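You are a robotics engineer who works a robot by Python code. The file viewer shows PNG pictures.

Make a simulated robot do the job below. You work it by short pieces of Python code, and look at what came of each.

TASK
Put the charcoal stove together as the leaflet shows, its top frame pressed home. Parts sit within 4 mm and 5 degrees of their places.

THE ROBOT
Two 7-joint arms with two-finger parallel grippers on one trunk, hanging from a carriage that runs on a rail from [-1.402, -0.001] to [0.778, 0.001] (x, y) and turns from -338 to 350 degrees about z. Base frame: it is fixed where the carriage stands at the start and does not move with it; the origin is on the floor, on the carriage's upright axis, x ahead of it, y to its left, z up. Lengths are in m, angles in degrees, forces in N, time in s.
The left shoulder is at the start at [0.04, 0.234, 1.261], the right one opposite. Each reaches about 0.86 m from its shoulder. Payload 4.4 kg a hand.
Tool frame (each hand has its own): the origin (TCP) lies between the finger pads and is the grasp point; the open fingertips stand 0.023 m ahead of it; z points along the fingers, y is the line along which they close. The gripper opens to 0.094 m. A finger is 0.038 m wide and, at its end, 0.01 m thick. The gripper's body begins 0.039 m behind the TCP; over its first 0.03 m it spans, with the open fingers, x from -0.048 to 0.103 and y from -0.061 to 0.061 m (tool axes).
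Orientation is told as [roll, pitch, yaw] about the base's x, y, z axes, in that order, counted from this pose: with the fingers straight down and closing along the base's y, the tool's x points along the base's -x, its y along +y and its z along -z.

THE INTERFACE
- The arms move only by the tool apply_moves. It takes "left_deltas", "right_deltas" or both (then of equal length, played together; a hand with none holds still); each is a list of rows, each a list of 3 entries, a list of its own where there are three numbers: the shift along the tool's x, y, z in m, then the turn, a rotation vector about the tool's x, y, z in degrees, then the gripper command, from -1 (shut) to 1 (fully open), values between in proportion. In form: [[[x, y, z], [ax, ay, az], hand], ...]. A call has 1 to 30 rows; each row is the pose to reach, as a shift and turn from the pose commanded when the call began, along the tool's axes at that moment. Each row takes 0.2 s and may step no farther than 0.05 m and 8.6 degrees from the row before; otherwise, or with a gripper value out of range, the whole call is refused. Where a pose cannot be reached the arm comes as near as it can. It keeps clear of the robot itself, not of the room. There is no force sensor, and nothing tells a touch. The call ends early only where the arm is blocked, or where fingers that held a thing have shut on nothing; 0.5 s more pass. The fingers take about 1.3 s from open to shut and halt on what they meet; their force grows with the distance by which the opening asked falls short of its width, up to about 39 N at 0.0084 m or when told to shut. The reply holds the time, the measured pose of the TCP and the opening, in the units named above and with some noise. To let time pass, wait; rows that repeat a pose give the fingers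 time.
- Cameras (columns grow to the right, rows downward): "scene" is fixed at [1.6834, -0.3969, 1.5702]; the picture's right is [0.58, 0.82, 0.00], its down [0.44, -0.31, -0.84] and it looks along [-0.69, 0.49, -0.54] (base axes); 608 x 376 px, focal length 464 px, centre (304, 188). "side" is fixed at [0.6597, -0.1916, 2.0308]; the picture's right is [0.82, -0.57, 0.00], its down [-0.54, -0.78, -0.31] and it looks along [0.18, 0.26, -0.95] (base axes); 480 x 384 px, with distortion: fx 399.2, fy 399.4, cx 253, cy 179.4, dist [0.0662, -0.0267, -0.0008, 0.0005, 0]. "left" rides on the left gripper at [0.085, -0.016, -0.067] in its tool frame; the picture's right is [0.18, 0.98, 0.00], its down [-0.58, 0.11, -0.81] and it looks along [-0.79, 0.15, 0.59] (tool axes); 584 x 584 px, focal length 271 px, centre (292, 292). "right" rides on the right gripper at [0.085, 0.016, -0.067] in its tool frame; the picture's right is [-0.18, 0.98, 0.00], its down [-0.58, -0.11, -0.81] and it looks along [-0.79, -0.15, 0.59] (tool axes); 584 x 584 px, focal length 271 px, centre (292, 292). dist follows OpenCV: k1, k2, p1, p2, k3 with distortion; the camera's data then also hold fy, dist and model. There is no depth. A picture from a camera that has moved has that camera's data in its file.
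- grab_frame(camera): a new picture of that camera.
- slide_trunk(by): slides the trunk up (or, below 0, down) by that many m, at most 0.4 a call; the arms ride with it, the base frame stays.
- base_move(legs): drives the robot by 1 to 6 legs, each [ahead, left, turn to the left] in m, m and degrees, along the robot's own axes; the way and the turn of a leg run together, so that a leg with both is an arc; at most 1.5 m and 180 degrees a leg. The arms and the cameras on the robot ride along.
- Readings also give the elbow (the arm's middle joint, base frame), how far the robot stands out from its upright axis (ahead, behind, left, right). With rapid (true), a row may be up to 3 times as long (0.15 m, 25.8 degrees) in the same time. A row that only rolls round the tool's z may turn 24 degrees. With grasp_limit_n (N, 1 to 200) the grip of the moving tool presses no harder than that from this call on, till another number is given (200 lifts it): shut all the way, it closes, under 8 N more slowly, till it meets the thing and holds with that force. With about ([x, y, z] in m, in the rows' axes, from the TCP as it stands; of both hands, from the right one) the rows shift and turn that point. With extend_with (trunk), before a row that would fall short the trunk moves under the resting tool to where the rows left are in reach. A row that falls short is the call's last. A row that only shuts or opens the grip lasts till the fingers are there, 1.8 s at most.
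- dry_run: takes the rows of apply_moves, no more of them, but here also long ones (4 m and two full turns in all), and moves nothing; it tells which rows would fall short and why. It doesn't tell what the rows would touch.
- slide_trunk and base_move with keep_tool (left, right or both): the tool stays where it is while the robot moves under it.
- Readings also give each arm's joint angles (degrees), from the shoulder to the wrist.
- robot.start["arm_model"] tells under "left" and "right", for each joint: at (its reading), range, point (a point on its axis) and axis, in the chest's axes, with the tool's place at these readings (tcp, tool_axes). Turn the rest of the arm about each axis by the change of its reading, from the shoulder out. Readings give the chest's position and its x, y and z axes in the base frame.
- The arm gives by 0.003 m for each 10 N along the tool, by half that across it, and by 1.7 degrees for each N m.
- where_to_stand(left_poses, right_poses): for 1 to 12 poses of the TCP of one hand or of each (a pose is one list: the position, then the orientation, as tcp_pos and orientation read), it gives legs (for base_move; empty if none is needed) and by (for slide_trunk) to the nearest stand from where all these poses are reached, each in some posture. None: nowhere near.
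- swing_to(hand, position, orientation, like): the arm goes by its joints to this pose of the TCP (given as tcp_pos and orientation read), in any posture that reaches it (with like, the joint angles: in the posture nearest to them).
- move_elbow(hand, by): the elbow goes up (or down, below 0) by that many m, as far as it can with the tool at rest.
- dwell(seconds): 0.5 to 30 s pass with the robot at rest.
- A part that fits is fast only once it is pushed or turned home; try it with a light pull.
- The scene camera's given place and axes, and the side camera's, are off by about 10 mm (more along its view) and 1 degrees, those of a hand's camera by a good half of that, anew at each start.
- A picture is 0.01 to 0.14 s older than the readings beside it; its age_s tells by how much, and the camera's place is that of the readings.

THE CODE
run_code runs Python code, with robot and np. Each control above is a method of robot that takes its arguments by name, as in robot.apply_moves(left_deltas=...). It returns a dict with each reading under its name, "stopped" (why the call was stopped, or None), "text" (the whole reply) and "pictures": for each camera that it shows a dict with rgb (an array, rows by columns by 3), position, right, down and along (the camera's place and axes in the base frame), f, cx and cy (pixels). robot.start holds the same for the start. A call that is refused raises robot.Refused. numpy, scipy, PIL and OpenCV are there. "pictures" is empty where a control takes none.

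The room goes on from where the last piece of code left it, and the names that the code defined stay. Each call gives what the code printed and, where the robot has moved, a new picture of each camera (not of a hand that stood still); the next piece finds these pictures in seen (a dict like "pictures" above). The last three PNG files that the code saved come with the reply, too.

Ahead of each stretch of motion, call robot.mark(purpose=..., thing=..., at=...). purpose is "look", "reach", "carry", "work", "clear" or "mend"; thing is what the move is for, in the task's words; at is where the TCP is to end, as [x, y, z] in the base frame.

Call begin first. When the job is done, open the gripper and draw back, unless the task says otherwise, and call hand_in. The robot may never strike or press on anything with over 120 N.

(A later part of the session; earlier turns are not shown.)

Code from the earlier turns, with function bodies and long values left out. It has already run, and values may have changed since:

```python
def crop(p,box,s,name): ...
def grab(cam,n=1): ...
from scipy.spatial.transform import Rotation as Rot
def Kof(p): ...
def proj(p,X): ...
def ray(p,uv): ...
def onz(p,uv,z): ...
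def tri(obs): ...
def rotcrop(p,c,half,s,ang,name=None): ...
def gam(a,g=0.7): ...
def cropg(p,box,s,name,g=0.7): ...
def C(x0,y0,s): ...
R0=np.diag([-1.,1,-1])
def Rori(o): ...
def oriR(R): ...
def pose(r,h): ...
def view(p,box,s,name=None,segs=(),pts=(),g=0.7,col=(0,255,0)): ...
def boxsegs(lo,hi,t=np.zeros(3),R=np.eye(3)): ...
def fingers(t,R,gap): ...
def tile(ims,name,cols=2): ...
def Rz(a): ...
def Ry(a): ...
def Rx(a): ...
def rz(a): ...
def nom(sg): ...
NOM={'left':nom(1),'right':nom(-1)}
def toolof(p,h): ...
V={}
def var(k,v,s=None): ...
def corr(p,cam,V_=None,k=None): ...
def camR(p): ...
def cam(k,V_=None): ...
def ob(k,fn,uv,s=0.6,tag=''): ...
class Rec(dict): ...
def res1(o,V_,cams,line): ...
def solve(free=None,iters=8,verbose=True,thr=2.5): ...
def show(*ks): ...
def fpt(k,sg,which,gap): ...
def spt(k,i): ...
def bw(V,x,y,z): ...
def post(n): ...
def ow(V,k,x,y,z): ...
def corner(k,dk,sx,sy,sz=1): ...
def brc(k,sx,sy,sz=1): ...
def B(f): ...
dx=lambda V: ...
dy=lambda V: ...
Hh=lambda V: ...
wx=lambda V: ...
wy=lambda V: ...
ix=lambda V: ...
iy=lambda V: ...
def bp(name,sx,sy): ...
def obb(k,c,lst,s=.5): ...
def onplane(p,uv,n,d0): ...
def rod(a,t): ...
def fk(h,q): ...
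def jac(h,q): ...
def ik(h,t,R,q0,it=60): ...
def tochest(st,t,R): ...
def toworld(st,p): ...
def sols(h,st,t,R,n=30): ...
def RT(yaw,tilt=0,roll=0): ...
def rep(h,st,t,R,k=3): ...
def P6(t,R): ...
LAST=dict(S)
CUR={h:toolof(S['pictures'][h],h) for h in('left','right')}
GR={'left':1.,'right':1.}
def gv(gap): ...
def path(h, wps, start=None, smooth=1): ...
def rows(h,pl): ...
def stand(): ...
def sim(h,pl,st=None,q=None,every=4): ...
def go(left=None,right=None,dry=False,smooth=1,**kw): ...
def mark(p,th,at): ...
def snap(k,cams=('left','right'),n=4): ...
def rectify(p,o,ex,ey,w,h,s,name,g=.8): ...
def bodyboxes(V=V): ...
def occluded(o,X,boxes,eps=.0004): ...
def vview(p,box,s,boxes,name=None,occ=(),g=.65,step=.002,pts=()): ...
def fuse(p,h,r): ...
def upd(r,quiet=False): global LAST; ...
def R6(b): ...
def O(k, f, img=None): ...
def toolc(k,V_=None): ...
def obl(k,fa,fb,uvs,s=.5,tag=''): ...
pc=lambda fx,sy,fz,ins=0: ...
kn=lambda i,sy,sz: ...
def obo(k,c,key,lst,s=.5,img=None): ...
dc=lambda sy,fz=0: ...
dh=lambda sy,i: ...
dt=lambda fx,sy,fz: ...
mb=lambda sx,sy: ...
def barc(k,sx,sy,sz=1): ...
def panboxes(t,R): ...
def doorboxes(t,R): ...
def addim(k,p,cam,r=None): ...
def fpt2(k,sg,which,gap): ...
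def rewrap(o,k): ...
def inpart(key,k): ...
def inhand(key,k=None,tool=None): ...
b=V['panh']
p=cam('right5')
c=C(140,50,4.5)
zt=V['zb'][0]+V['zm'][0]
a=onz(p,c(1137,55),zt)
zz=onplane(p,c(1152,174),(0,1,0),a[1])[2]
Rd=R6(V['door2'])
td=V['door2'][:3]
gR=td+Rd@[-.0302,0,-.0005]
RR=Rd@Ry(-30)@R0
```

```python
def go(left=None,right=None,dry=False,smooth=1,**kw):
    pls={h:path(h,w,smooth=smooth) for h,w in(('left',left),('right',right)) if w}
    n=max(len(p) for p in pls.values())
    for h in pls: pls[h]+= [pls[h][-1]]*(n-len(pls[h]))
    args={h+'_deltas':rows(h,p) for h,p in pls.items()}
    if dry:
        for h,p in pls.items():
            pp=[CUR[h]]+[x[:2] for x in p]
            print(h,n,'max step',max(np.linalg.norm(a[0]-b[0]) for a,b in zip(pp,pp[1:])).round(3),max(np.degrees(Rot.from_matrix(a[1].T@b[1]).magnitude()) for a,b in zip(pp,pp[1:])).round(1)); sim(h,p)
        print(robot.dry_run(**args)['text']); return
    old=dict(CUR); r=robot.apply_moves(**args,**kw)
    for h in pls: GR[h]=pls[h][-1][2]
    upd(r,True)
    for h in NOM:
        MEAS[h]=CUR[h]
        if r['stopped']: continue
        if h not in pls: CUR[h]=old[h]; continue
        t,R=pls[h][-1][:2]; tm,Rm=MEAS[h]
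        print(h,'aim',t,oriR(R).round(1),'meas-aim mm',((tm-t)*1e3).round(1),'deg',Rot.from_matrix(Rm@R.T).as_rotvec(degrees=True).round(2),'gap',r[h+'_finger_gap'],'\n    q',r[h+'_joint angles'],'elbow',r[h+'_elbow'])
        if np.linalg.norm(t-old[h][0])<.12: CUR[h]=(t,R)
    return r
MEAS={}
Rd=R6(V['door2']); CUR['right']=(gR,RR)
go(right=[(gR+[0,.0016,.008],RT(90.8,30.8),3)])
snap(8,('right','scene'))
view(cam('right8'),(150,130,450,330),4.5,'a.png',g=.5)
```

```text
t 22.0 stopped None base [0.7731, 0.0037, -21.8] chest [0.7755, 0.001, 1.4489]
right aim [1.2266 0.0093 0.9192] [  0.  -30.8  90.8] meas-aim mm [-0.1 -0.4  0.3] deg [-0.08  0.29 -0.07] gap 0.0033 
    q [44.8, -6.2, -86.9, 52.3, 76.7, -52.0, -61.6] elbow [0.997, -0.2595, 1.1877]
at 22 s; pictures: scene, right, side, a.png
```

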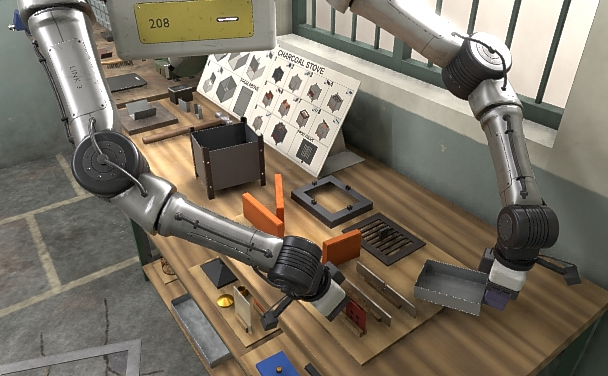

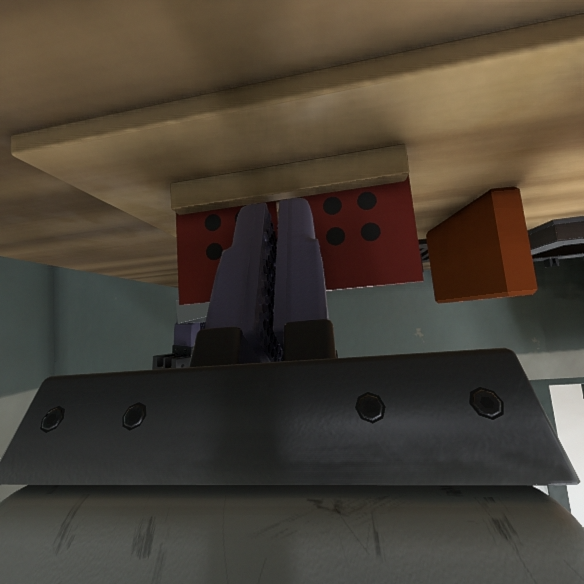

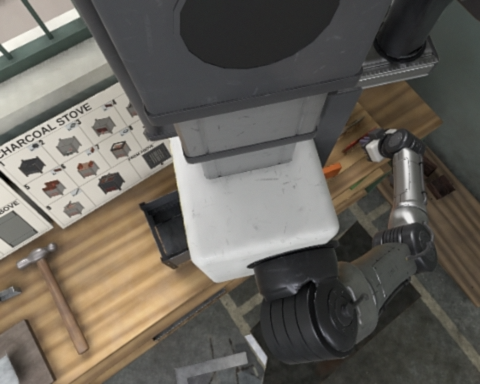

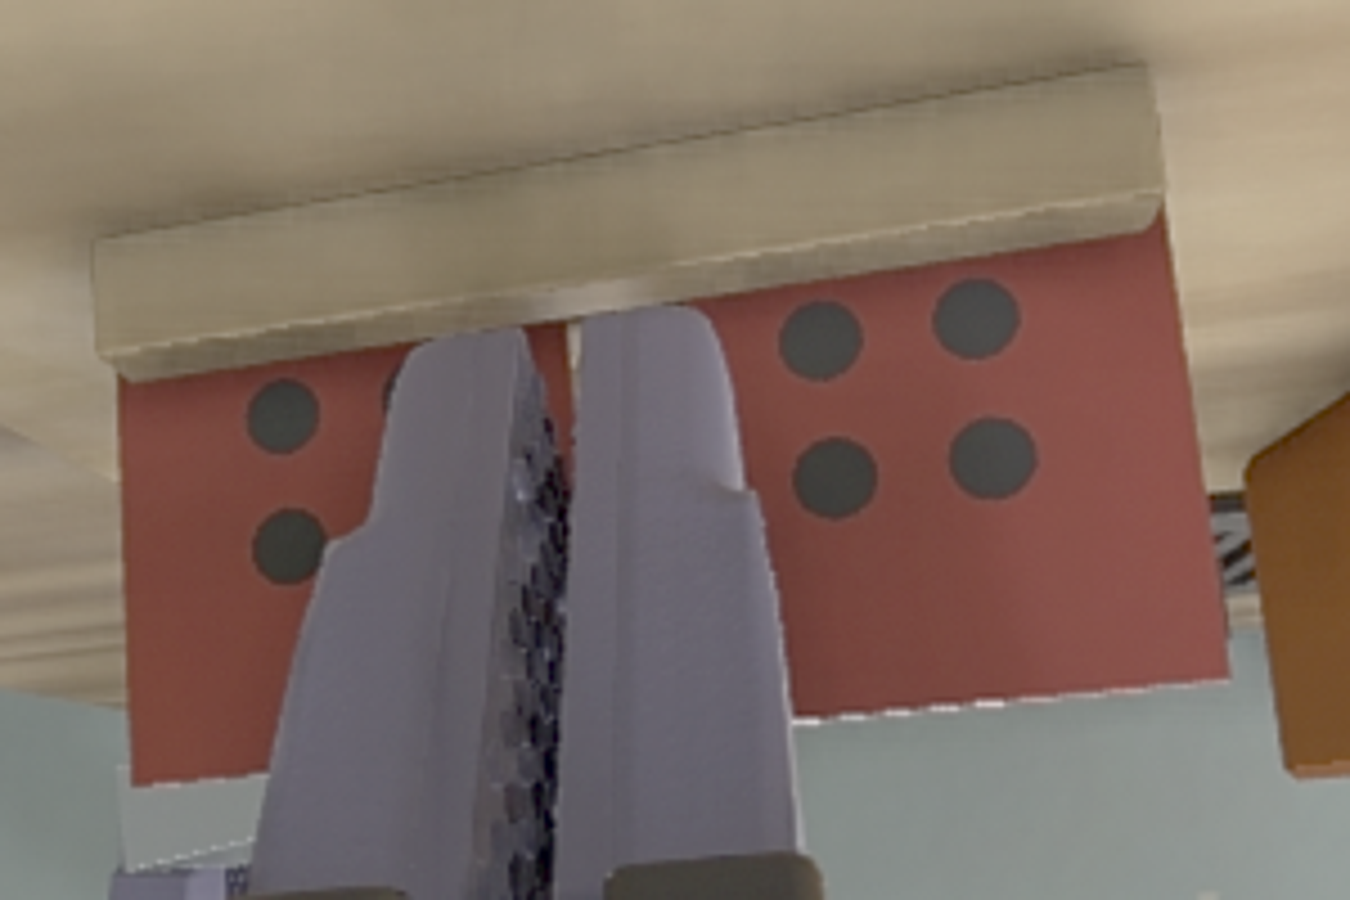

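```python
st=stand(); st2=(.06,0,1.449)
def via(st2,t,R,st=None):
    st=st or stand(); tc,Rc=tochest(st2,t,R); return toworld(st,tc),rz(st[1])@Rc
tl,Rl=via(st2,[.47,.11,1.075],RT(-9,8.9)); tr,Rr=via(st2,[.50,-.13,1.05],RT(22,30))
print(tl,tr)
Lw=[([1.37,.22,1.02],RT(-125,8.9),5),(tl,Rl,13)]
t0=CUR['right'][0]
Rw=[(t0+[0,0,.012],None,2),(t0+[0,-.005,.06],None,3),(tr,Rr,13)]
go(Lw,Rw,dry=True)
ql=sim('left',path('left',Lw),every=99); qr=sim('right',path('right',Rw),every=99)
print('at stove')
sim('left',path('left',[([.47,.11,1.075],None,1),(bw(V,-.225,0,.16),None,1),(bw(V,-.225,0,.058),None,1),(bw(V,-.1,0,.058),RT(-9,30),1)],start=(np.array([.47,.11,1.075]),RT(-9,8.9)),smooth=0),st2,ql,1)
sim('right',path('right',[(bw(V,-.1,0,.14),RT(-9,30),2),(bw(V,-.1,0,.075),None,1)],start=(np.array([.50,-.13,1.05]),RT(22,30)),smooth=0),st2,qr,1)
print('hammer',onz(cam('side0'),(52,247),.865),onz(cam('side0'),(84,350),.86))
```

```text
[ 1.1946 -0.0501  1.0749] [ 1.1334 -0.2841  1.0499]
left 19 max step 0.025 7.2
   left 3 True [1.377 0.235 0.992] [ 45.  59. -73.  80.  79. -65. -94.] [1.16 0.43 1.3 ]
   left 7 True [1.336 0.168 1.031] [ 45.  61. -71.  96.  73. -66. -52.] [1.16 0.43 1.31]
   left 11 True [1.282 0.085 1.047] [ 43.  55. -70. 109.  60. -71.  -4.] [1.16 0.41 1.28]
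   left 15 True [1.228 0.002 1.064] [ 41.  43. -69. 116.  48. -84.  39.] [1.17 0.35 1.24]
   left 18 True [ 1.195 -0.05   1.075] [ 40.  33. -68. 116.  42. -95.  62.] [1.17 0.29 1.2 ]
right 19 max step 0.024 7.0
   right 3 True [1.227 0.007 0.955] [ 48.  -3. -87.  61.  75. -55. -55.] [ 1.   -0.28  1.2 ]
   right 7 True [ 1.209 -0.051  0.993] [ 48.  10. -86.  82.  63. -53. -26.] [ 0.97 -0.37  1.2 ]
   right 11 True [ 1.18  -0.14   1.015] [ 43.  24. -80. 100.  43. -57.   8.] [ 0.91 -0.44  1.19]
   right 15 True [ 1.151 -0.229  1.036] [ 36.  34. -72. 112.  29. -65.  34.] [ 0.84 -0.48  1.19]
   right 18 True [ 1.133 -0.284  1.05 ] [ 32.  40. -66. 117.  23. -72.  47.] [ 0.8 -0.5  1.2]
every row is in reach
   left 18 True [ 1.195 -0.05   1.075] [ 40.  33. -68. 116.  42. -95.  62.] [1.17 0.29 1.2 ]
   right 18 True [ 1.133 -0.284  1.05 ] [ 32.  40. -66. 117.  23. -72.  47.] [ 0.8 -0.5  1.2]
at stove
   left 0 True [0.47  0.11  1.075] [ 40.  33. -68. 116.  42. -95.  62.] [0.32 0.41 1.2 ]
   left 1 True [0.412 0.145 1.011] [ 31.  40. -72. 120.  33. -87.  63.] [0.27 0.45 1.19]
   left 2 True [0.412 0.145 0.909] [ 26.  36. -75. 103.  27. -73.  60.] [0.25 0.43 1.16]
   left 3 True [0.535 0.125 0.909] [ 30.  29. -72.  89.  12. -57.  61.] [0.28 0.39 1.16]
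   right 0 True [ 0.518 -0.002  1.02 ] [ 32.  16. -68. 101.   9. -84.  62.] [ 0.3  -0.31  1.14]
   right 1 True [0.535 0.125 0.991] [ 33.  -8. -68.  72.  -2. -84.  76.] [ 0.31 -0.15  1.15]
   right 2 True [0.535 0.125 0.926] [ 31. -10. -69.  59.  -4. -73.  79.] [ 0.3  -0.14  1.15]
hammer [0.3072 0.2852 0.865 ] [ 0.2577 -0.0073  0.86  ]
at 22 s; pictures: scene, side
```

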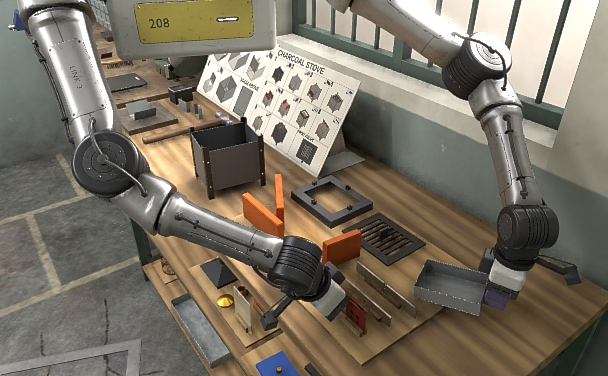

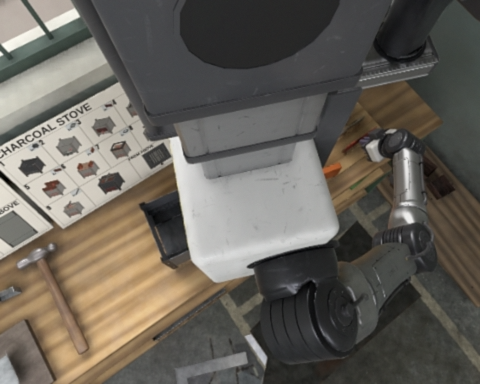

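```python
st2=(.03,0,1.449)
Rh=R6(V['panh']); Rl0=rz(-9)@Rh.T@R0
tl,Rl=via(st2,[.46,.11,1.075],Rl0); tr,Rr=via(st2,[.50,-.13,1.05],RT(22,30))
Lw=[([1.38,.22,1.02],rz(-125)@Rh.T@R0,6),(tl,Rl,13)]
t0=CUR['right'][0]
Rw=[(t0+[0,0,.013],None,3),(t0+[0,-.005,.06],None,2),(tr,Rr,13)]
mark('carry','ash pan and door',tl)
go(Lw,Rw); snap(9,('left','right','scene'))
vview(cam('left9'),(160,195,380,360),6,panboxes(*inhand('panh','left9')),'b.png',g=.5,step=.004)
view(cam('right9'),(160,150,440,320),5,'a.png',g=.6)
u,v=proj(cam('scene9'),inhand('panh','left9')[0])[0].astype(int); print(u,v)
vview(cam('scene9'),(u-60,v-50,u+110,v+110),7,panboxes(*inhand('panh','left9')),'c.png',step=.004)
```

```text
t 26.3 stopped None base [0.7732, 0.0037, -21.8] chest [0.7754, 0.001, 1.4487]
left aim [ 1.2132 -0.0576  1.0749] [ -1.5  -8.9 -30.9] meas-aim mm [-0.5  1.5 -0.3] deg [ 0.04 -0.21 -0.34] gap 0.0179 
    q [40.5, 32.5, -66.4, 113.5, 42.9, -92.8, 58.7] elbow [1.1729, 0.2829, 1.203]
right aim [ 1.1612 -0.2952  1.0499] [  0.  -30.    0.2] meas-aim mm [ 0.2 -0.2  0.4] deg [-0.06  0.34  0.  ] gap 0.0033 
    q [34.1, 38.0, -64.7, 112.1, 26.2, -70.3, 44.4] elbow [0.8203, -0.4933, 1.1973]
299 269
at 26 s; pictures: scene, right, left, side, b.png, a.png, c.png
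```

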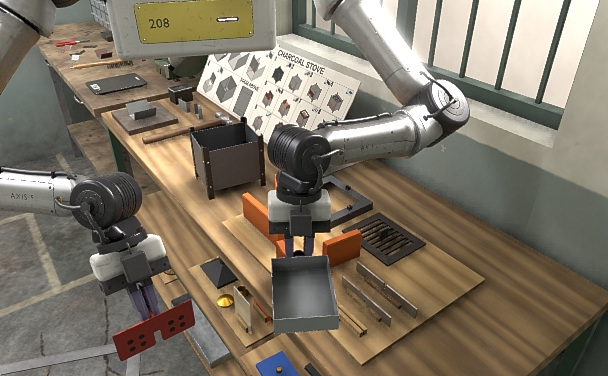

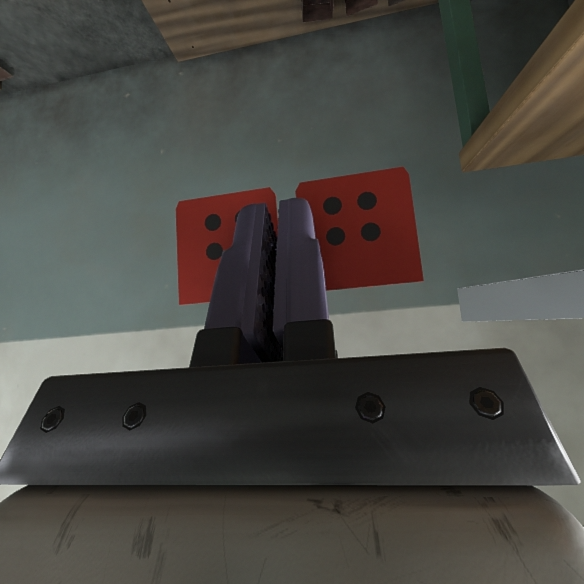

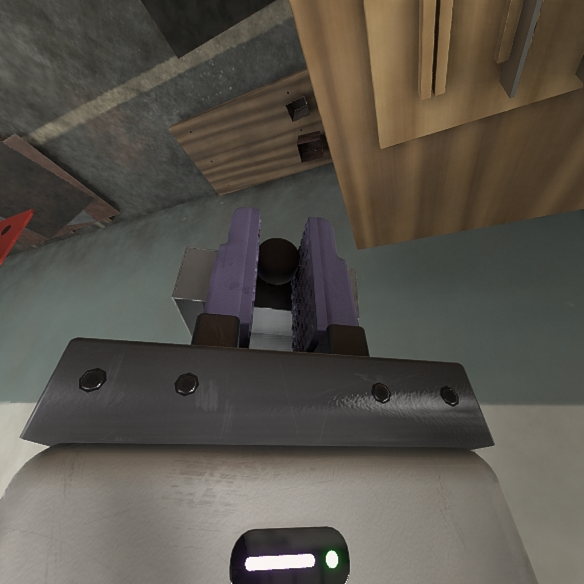

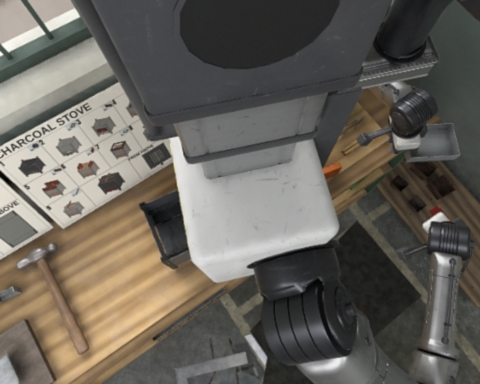

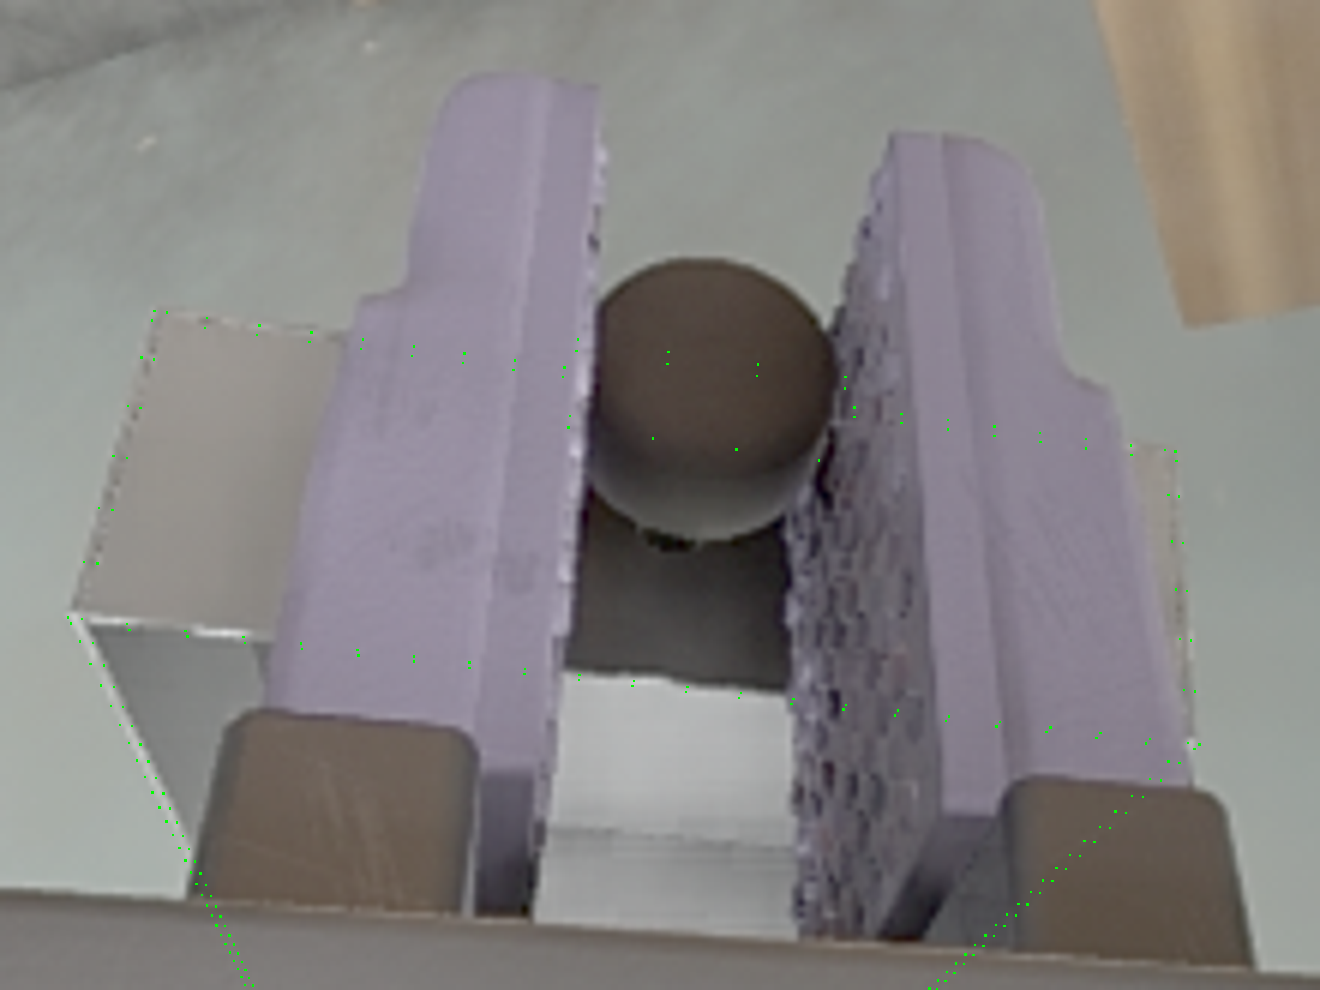

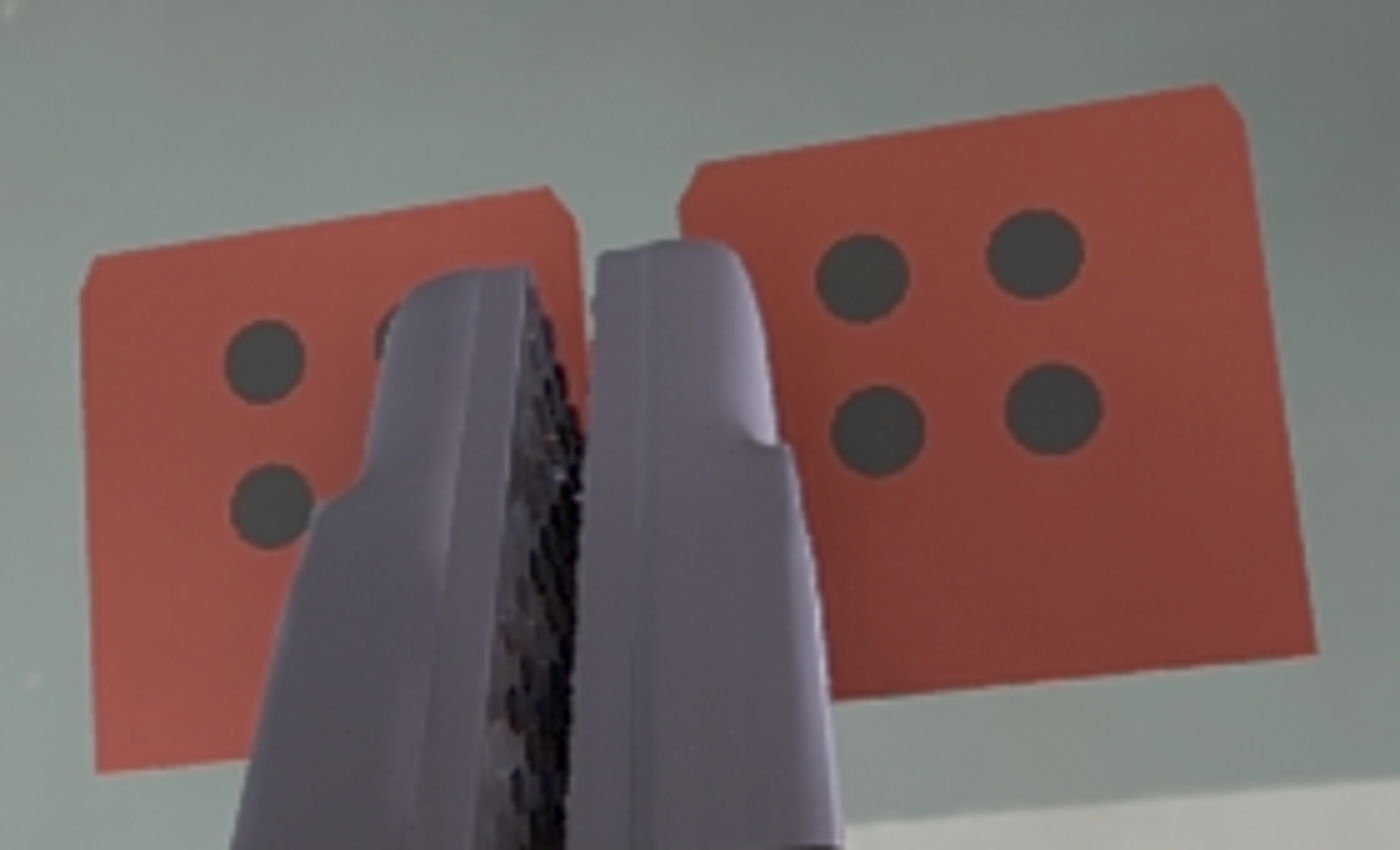

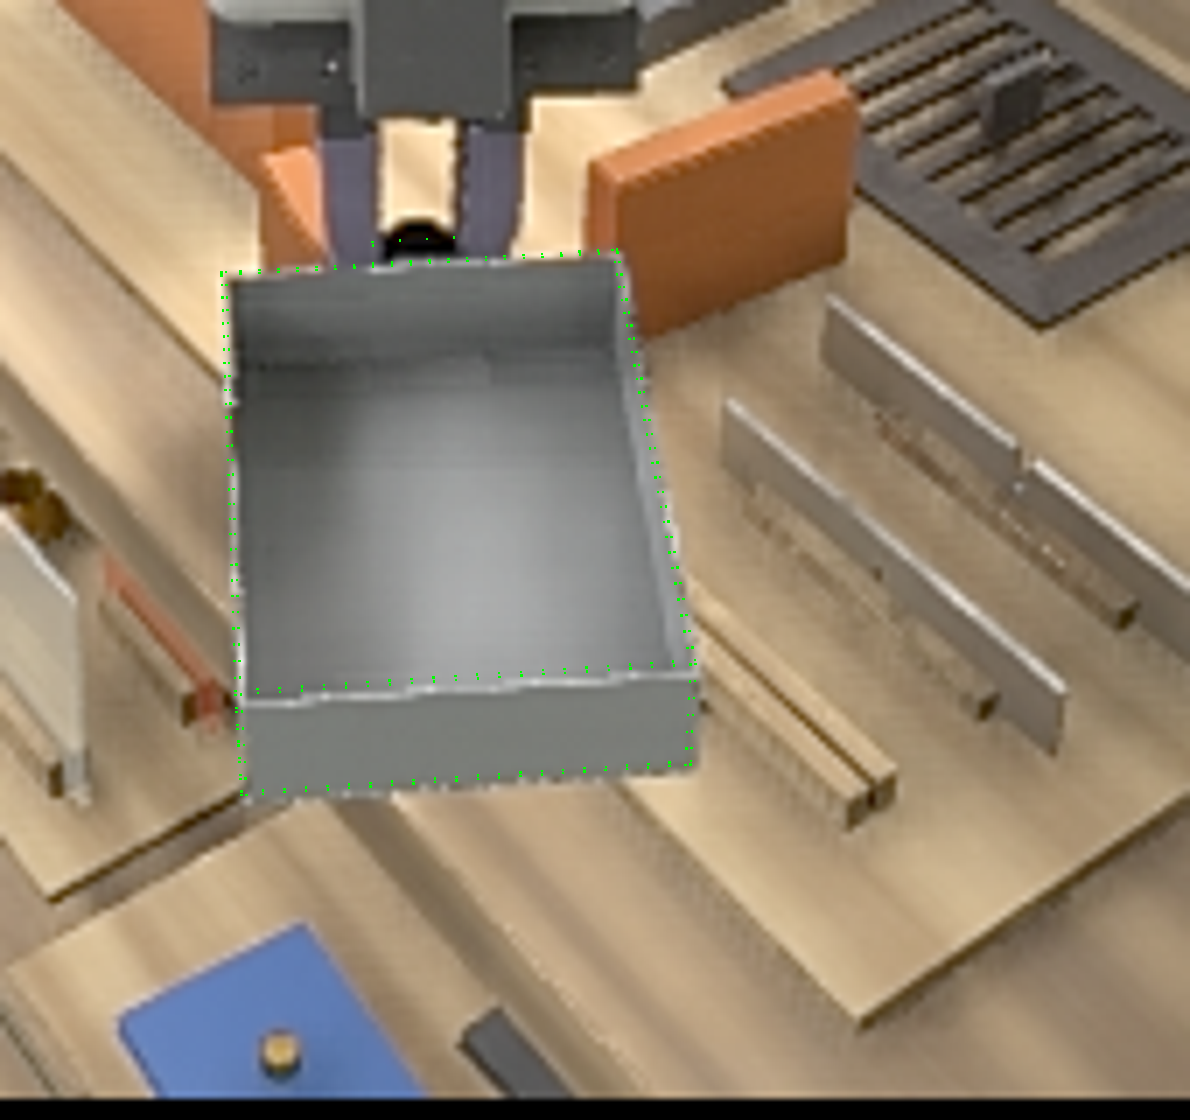

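```python
var('panh2',V['panh'].copy())
c=C(160,195,6)
obo('left9',c,'panh2',[(pc(0,-1,0),(155,310)),(pc(0,-1,1),(70,614)),(pc(0,1,0),(1176,449)),(pc(0,1,1),(1198,743))],.5,'left9')
obl('left9',O('panh2',pc(0,-1,1),'left9'),O('panh2',pc(1,-1,1),'left9'),[c(186,866)]); obl('left9',O('panh2',pc(1,-1,0,.001),'left9'),O('panh2',pc(1,1,0,.001),'left9'),[c(552,828),c(790,848)])
obo('scene9',C(239,219,7),'panh2',[(pc(0,1,1),(624,249)),(pc(0,-1,1),(223,274)),(pc(1,-1,1),(238,709)),(pc(1,1,1),(702,677)),(pc(1,1,0),(698,772)),(pc(1,-1,0),(243,805))],.5,'left9')
obo('right9',C(0,0,1),'panh2',[(pc(1,-1,0),(458.5,289)),(pc(1,-1,1),(462,321.5))],1,'left9')
var('doorh',[.026,0,-.015,0,30,0]); var('hole2',[.038])
dh2=lambda sy,i:(lambda V:(-.0002,sy*V['hole'][i],-V['hole2'][0]))
c=C(160,150,5)
obo('right9',c,'doorh',[(dc(-1),(96,775)),(dc(1),(1319,653)),(dh(-1,1),(272,507)),(dh(1,0),(878,432)),(dh(1,1),(1053,409)),(dh2(-1,1),(265,362)),(dh2(1,0),(862,279)),(dh2(1,1),(1035,254))],.3,'right9')
D_=lambda f:O('doorh',f,'right9')
obl('right9',D_(dc(-1,1)),D_(dc(1,1)),[c(98,255),c(548,186),c(700,162),c(1217,83)],.3); obl('right9',D_(dc(-1)),D_(dc(-1,1)),[c(79,295)],.3); obl('right9',D_(dc(1)),D_(dc(1,1)),[c(1246,125)],.3)
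solve(); show('zb','zm','c_left','c_right','panh','panh2','pand','doorh','doord','hole','hole2','door2')
vview(cam('scene9'),(100,285,210,375),10,doorboxes(*inhand('doorh','right9')),'a.png',step=.004)
```

```text
rms 0.6 728
  big right4 m [-2.1  0.8]
  big right4 gf [-0.3  2.8]
zb [0.8509] +- [0.0006]
zm [0.0073] +- [0.0003]
c_left [0.0054 0.0001 0.0005 0.2601 0.316  0.5507] +- [0.0001 0.0004 0.0004 0.0616 0.0617 0.0528]
c_right [ 0.0025 -0.0005  0.0122 -0.2917  0.6522 -0.667 ] +- [0.0001 0.0004 0.0004 0.0744 0.0655 0.0536]
panh [ 0.0179  0.0004 -0.0318  1.4732  8.9696  0.2778] +- [0.0004 0.0002 0.0006 0.257  0.2023 0.3311]
panh2 [ 0.0178  0.0004 -0.032   1.4133  9.5991  0.1995] +- [0.0004 0.0002 0.0006 0.1929 0.1793 0.2159]
pand [0.1235 0.0448 0.0286] +- [0.0004 0.0001 0.0002]
doorh [ 0.0261  0.     -0.0145 -0.0133 29.9516  0.0372] +- [0.0005 0.0002 0.0005 0.216  0.3658 0.2736]
doord [0.0576 0.0535 0.0015] +- [0.0003 0.0003 0.0003]
hole [0.0218 0.0377 0.0245] +- [0.0001 0.0002 0.0001]
hole2 [0.0395] +- [0.0002]
door2 [ 1.2261  0.0374  0.9133  0.1599 -3.1171 90.8975] +- [0.0004 0.0007 0.0006 0.1548 0.4347 0.1905]
at 26 s; pictures: a.png
```

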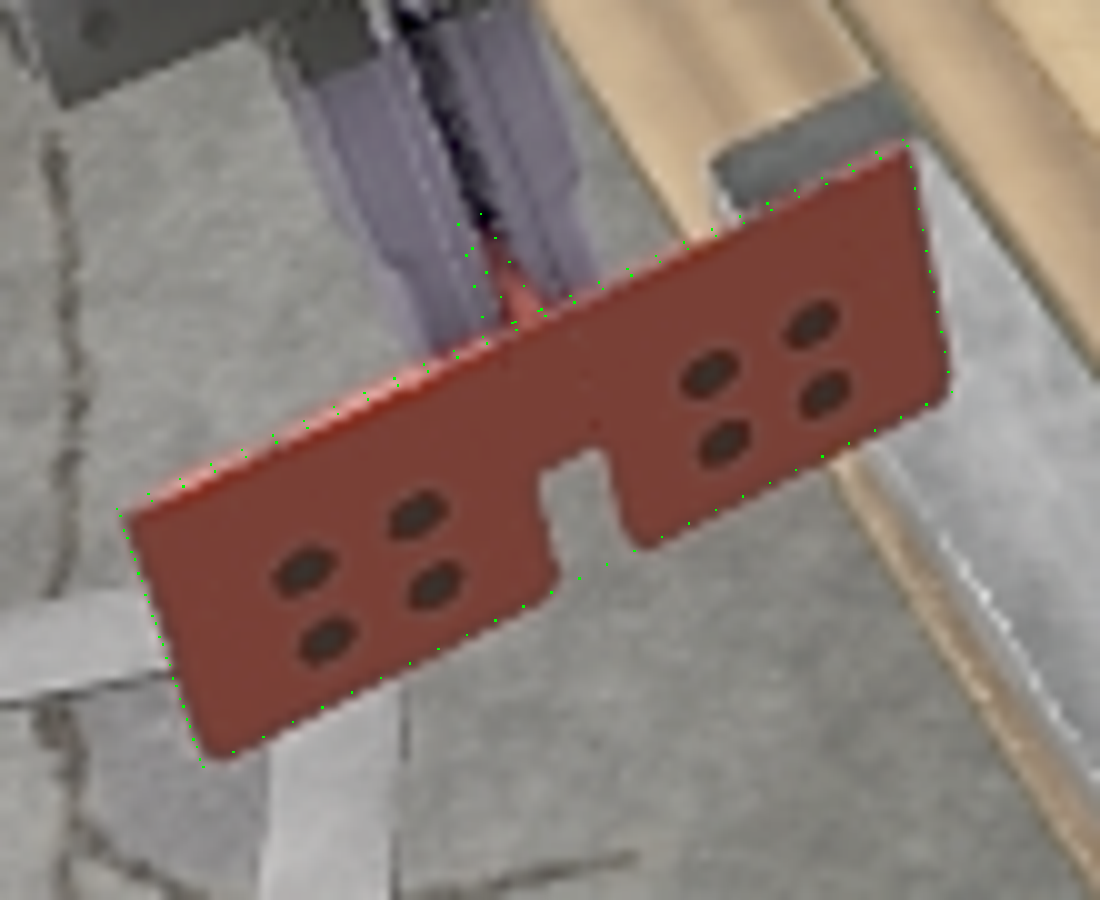

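```python
print('leaflet2',onz(cam('side0'),(53,227),.853),onz(cam('scene0'),(196.5,90),.853),[onplane(cam('scene0'),uv,(0,0,1),1.116) for uv in[(221,23),(279,43)]],V['p_lfTR'],V['p_lfBR'])
def clear_left(q,st):
    P=toworld(st,fk('left',q)[2]); a=np.array([.32,.855]);b=np.array([.472,1.117])
    def d(p): u=np.clip((p[1:]-a)@(b-a)/((b-a)@(b-a)),0,1); return np.linalg.norm(p[1:]-a-u*(b-a))
    return round(d(P[3])-.08,3),round(min(d(p) for p in np.linspace(P[3],P[5],6)[1:])-.05,3)
def runq(h,q,st,pts):
    t,R=fk(h,q)[:2]; t=toworld(st,t);R=rz(st[1])@R; out=[]
    for t1,R1 in pts:
        ok=True
        for tt,RR,g in path(h,[(t1,R1,8)],start=(t,R),smooth=0):
            q,o=ik(h,*tochest(st,tt,RR),q); ok&=o
        t,R=np.array(t1),R1; out.append((q,ok))
    return out
ql=np.array(LAST['left_joint angles']); qr=np.array(LAST['right_joint angles'])
for st in [(.03,0,1.449),(-.05,-21.8,1.449),(-.12,-21.8,1.449),(-.08,-10,1.449),(-.08,0,1.449),(-.03,0,1.52),(.09,0,1.55),(.12,0,1.58)]:
    o=runq('left',ql,st,[(bw(V,-.225,0,.12),RT(-9,9.6)),(bw(V,-.225,0,.058),RT(-9,9.6)),(bw(V,-.1,0,.058),RT(-9,30))])
    o2=runq('right',qr,st,[(bw(V,-.1,0,.075),RT(-9,30))])
    print(st,[(ok,toworld(st,fk('left',q)[2][3]).round(2).tolist(),clear_left(q,st)[0],q[3].round()) for q,ok in o],'R',o2[0][1],o2[0][0].round(0))
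```

```text
leaflet2 [0.3309 0.3415 0.853 ] [-0.0965  0.3416  0.853 ] [array([-0.061 ,  0.4672,  1.116 ]), array([0.3188, 0.4949, 1.116 ])] [0.7738 0.4694 1.1147] [0.7733 0.3191 0.857 ]
(0.03, 0, 1.449) [(True, [0.24, 0.44, 1.18], np.float64(-0.007), np.float64(110.0)), (True, [0.23, 0.42, 1.16], np.float64(-0.01), np.float64(100.0)), (True, [0.26, 0.38, 1.16], np.float64(0.023), np.float64(84.0))] R True [ 34. -13. -67.  51.  -2. -69.  77.]
(-0.05, -21.8, 1.449) [(True, [0.28, 0.44, 1.24], np.float64(0.047), np.float64(111.0)), (True, [0.27, 0.42, 1.21], np.float64(0.029), np.float64(101.0)), (True, [0.29, 0.38, 1.2], np.float64(0.042), np.float64(86.0))] R False [  47.  -23. -107.   32.   32.  -51.   76.]
(-0.12, -21.8, 1.449) [(True, [0.23, 0.42, 1.24], np.float64(0.053), np.float64(100.0)), (True, [0.22, 0.39, 1.21], np.float64(0.042), np.float64(90.0)), (True, [0.25, 0.34, 1.2], np.float64(0.073), np.float64(71.0))] R False [  50.  -23. -105.   27.   35.  -44.   72.]
(-0.08, -10, 1.449) [(True, [0.21, 0.42, 1.21], np.float64(0.025), np.float64(99.0)), (True, [0.2, 0.4, 1.18], np.float64(0.022), np.float64(88.0)), (True, [0.24, 0.34, 1.18], np.float64(0.065), np.float64(69.0))] R False [ 47. -23. -77.  24.  13. -47.  70.]
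(-0.08, 0, 1.449) [(True, [0.18, 0.4, 1.19], np.float64(0.026), np.float64(91.0)), (True, [0.17, 0.38, 1.17], np.float64(0.032), np.float64(80.0)), (True, [0.21, 0.31, 1.18], np.float64(0.091), np.float64(58.0))] R False [ 47. -15. -75.  34.  13. -56.  75.]
(-0.03, 0, 1.52) [(True, [0.2, 0.39, 1.24], np.float64(0.062), np.float64(88.0)), (True, [0.19, 0.37, 1.22], np.float64(0.067), np.float64(75.0)), (True, [0.23, 0.3, 1.22], np.float64(0.122), np.float64(53.0))] R False [ 39. -15. -69.  27.   0. -52.  78.]
(0.09, 0, 1.55) [(True, [0.26, 0.42, 1.25], np.float64(0.062), np.float64(100.0)), (True, [0.25, 0.4, 1.23], np.float64(0.059), np.float64(87.0)), (True, [0.28, 0.35, 1.23], np.float64(0.083), np.float64(72.0))] R True [ 28. -19. -69.  31. -12. -53.  86.]
(0.12, 0, 1.58) [(True, [0.27, 0.42, 1.27], np.float64(0.083), np.float64(98.0)), (True, [0.26, 0.39, 1.25], np.float64(0.08), np.float64(83.0)), (True, [0.3, 0.34, 1.25], np.float64(0.103), np.float64(68.0))] R True [ 26. -23. -70.  21. -17. -47.  92.]
at 26 s; pictures: none, as the robot has not moved
```

```python
st=(.10,3,1.535)
o=runq('left',ql,st,[(bw(V,-.225,0,.16),RT(-9,9.6)),(bw(V,-.225,0,.058),RT(-9,9.6)),(bw(V,-.1,0,.058),RT(-9,30))]); o2=runq('right',qr,st,[(bw(V,-.1,0,.075),RT(-9,30))])
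print(st,[(ok,toworld(st,fk('left',q)[2][3]).round(2).tolist(),clear_left(q,st)) for q,ok in o],'R',o2[0][1],o2[0][0].round(0))
mark('carry','ash pan and door',bw(V,-.225,0,.058))
r=robot.slide_trunk(by=0.085,keep_tool='both'); upd(r)
def drive(x,hd=None,turn_first=False,**kw):
    x0=LAST['chest position'][0]; h0=LAST['robot x, y, heading'][2]; hd=h0 if hd is None else hd
    a=np.radians(hd if turn_first else h0); d=x-x0; legs=[[float(d*np.cos(a)),float(-d*np.sin(a)),0.]] if abs(d)>.005 else []
    if abs(hd-h0)>.3: legs=[[0,0,float(hd-h0)]]+legs if turn_first else legs+[[0,0,float(hd-h0)]]
    r=robot.base_move(legs=legs,**kw); upd(r); return r
drive(.10,3); snap(10,('left','right','scene','side'))
```

```text
(0.1, 3, 1.535) [(True, [0.26, 0.44, 1.25], (np.float64(0.053), np.float64(0.095))), (True, [0.25, 0.4, 1.22], (np.float64(0.044), np.float64(0.09))), (True, [0.28, 0.36, 1.21], (np.float64(0.069), np.float64(0.118)))] R True [ 25. -12. -68.  46. -12. -62.  86.]
left [ 1.2128 -0.0563  1.0744] [ -1.35  -9.1  -30.68] read [1.2128, -0.0561, 1.0741] gap 0.0178 
    q [36.1, 31.0, -70.7, 103.3, 37.2, -81.9, 56.4] elbow [1.1521, 0.2828, 1.2667]
right [ 1.1622 -0.2939  1.0484] [  0.13 -29.66   0.3 ] read [1.1617, -0.2926, 1.0482] gap 0.0033 
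    q [30.0, 34.8, -67.9, 100.2, 20.7, -59.1, 44.0] elbow [0.8137, -0.4749, 1.2588]
t 28.2 stopped None base [0.7731, 0.0037, -21.8] chest [0.7747, 0.0013, 1.5329]
left [0.5169 0.1324 1.0746] [-1.46 -9.07 -5.96] read [0.5168, 0.1325, 1.0749] gap 0.0179 
    q [36.2, 31.0, -70.7, 103.3, 37.2, -82.0, 56.4] elbow [0.3211, 0.4168, 1.2695]
right [ 0.5713 -0.1064  1.0502] [ -0.02 -29.76  25.26] read [0.5716, -0.1055, 1.0495] gap 0.0033 
    q [30.0, 34.9, -67.8, 100.2, 20.7, -59.1, 44.0] elbow [0.3334, -0.4116, 1.2561]
t 33.3 stopped None base [0.094, 0.0016, 3.5] chest [0.0959, -0.001, 1.5328]
at 33 s; pictures: scene, right, left, side
```

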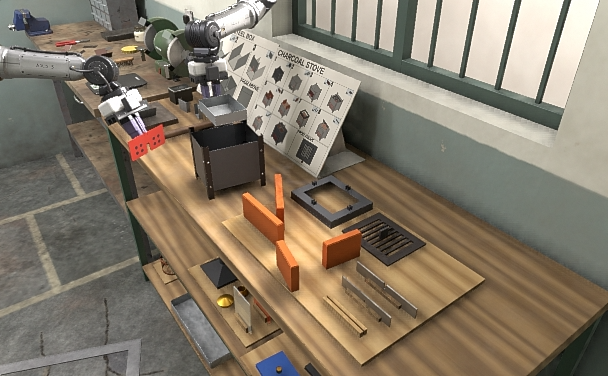

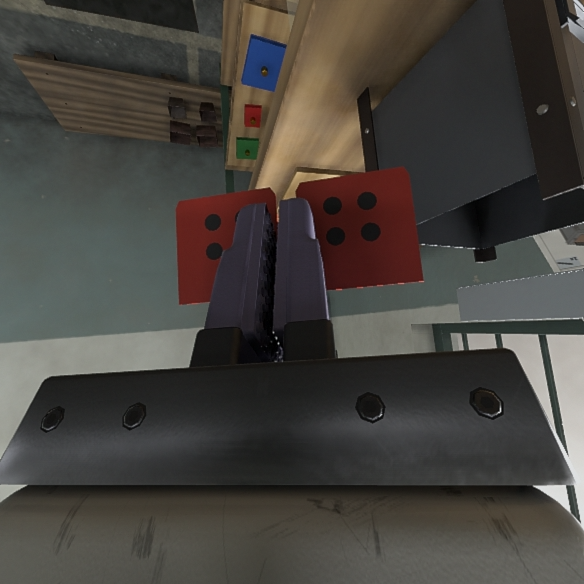

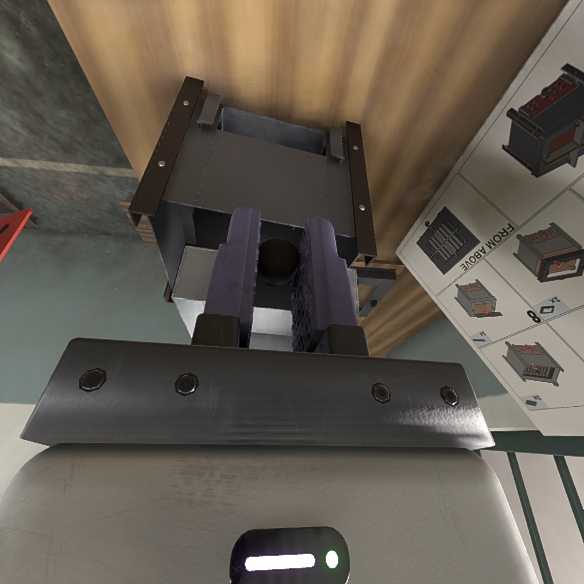

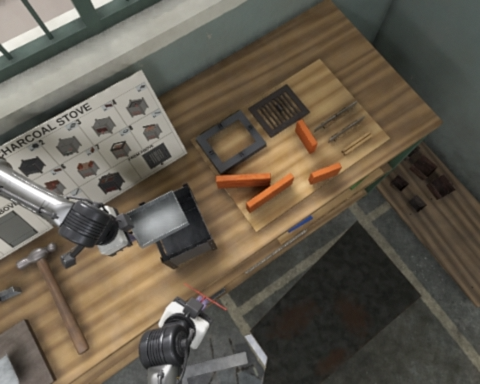

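```python
vview(cam('left10'),(120,65,250,240),7,bodyboxes(),'a.png',step=.005,g=.55)
vview(cam('left10'),(290,105,400,280),7,bodyboxes(),'b.png',step=.005,g=.55)
vview(cam('right10'),(340,0,584,335),4,bodyboxes()+panboxes(*inhand('panh2','left10')),'c.png',step=.005,g=.55)
```

```text
at 33 s; pictures: a.png, b.png, c.png
```

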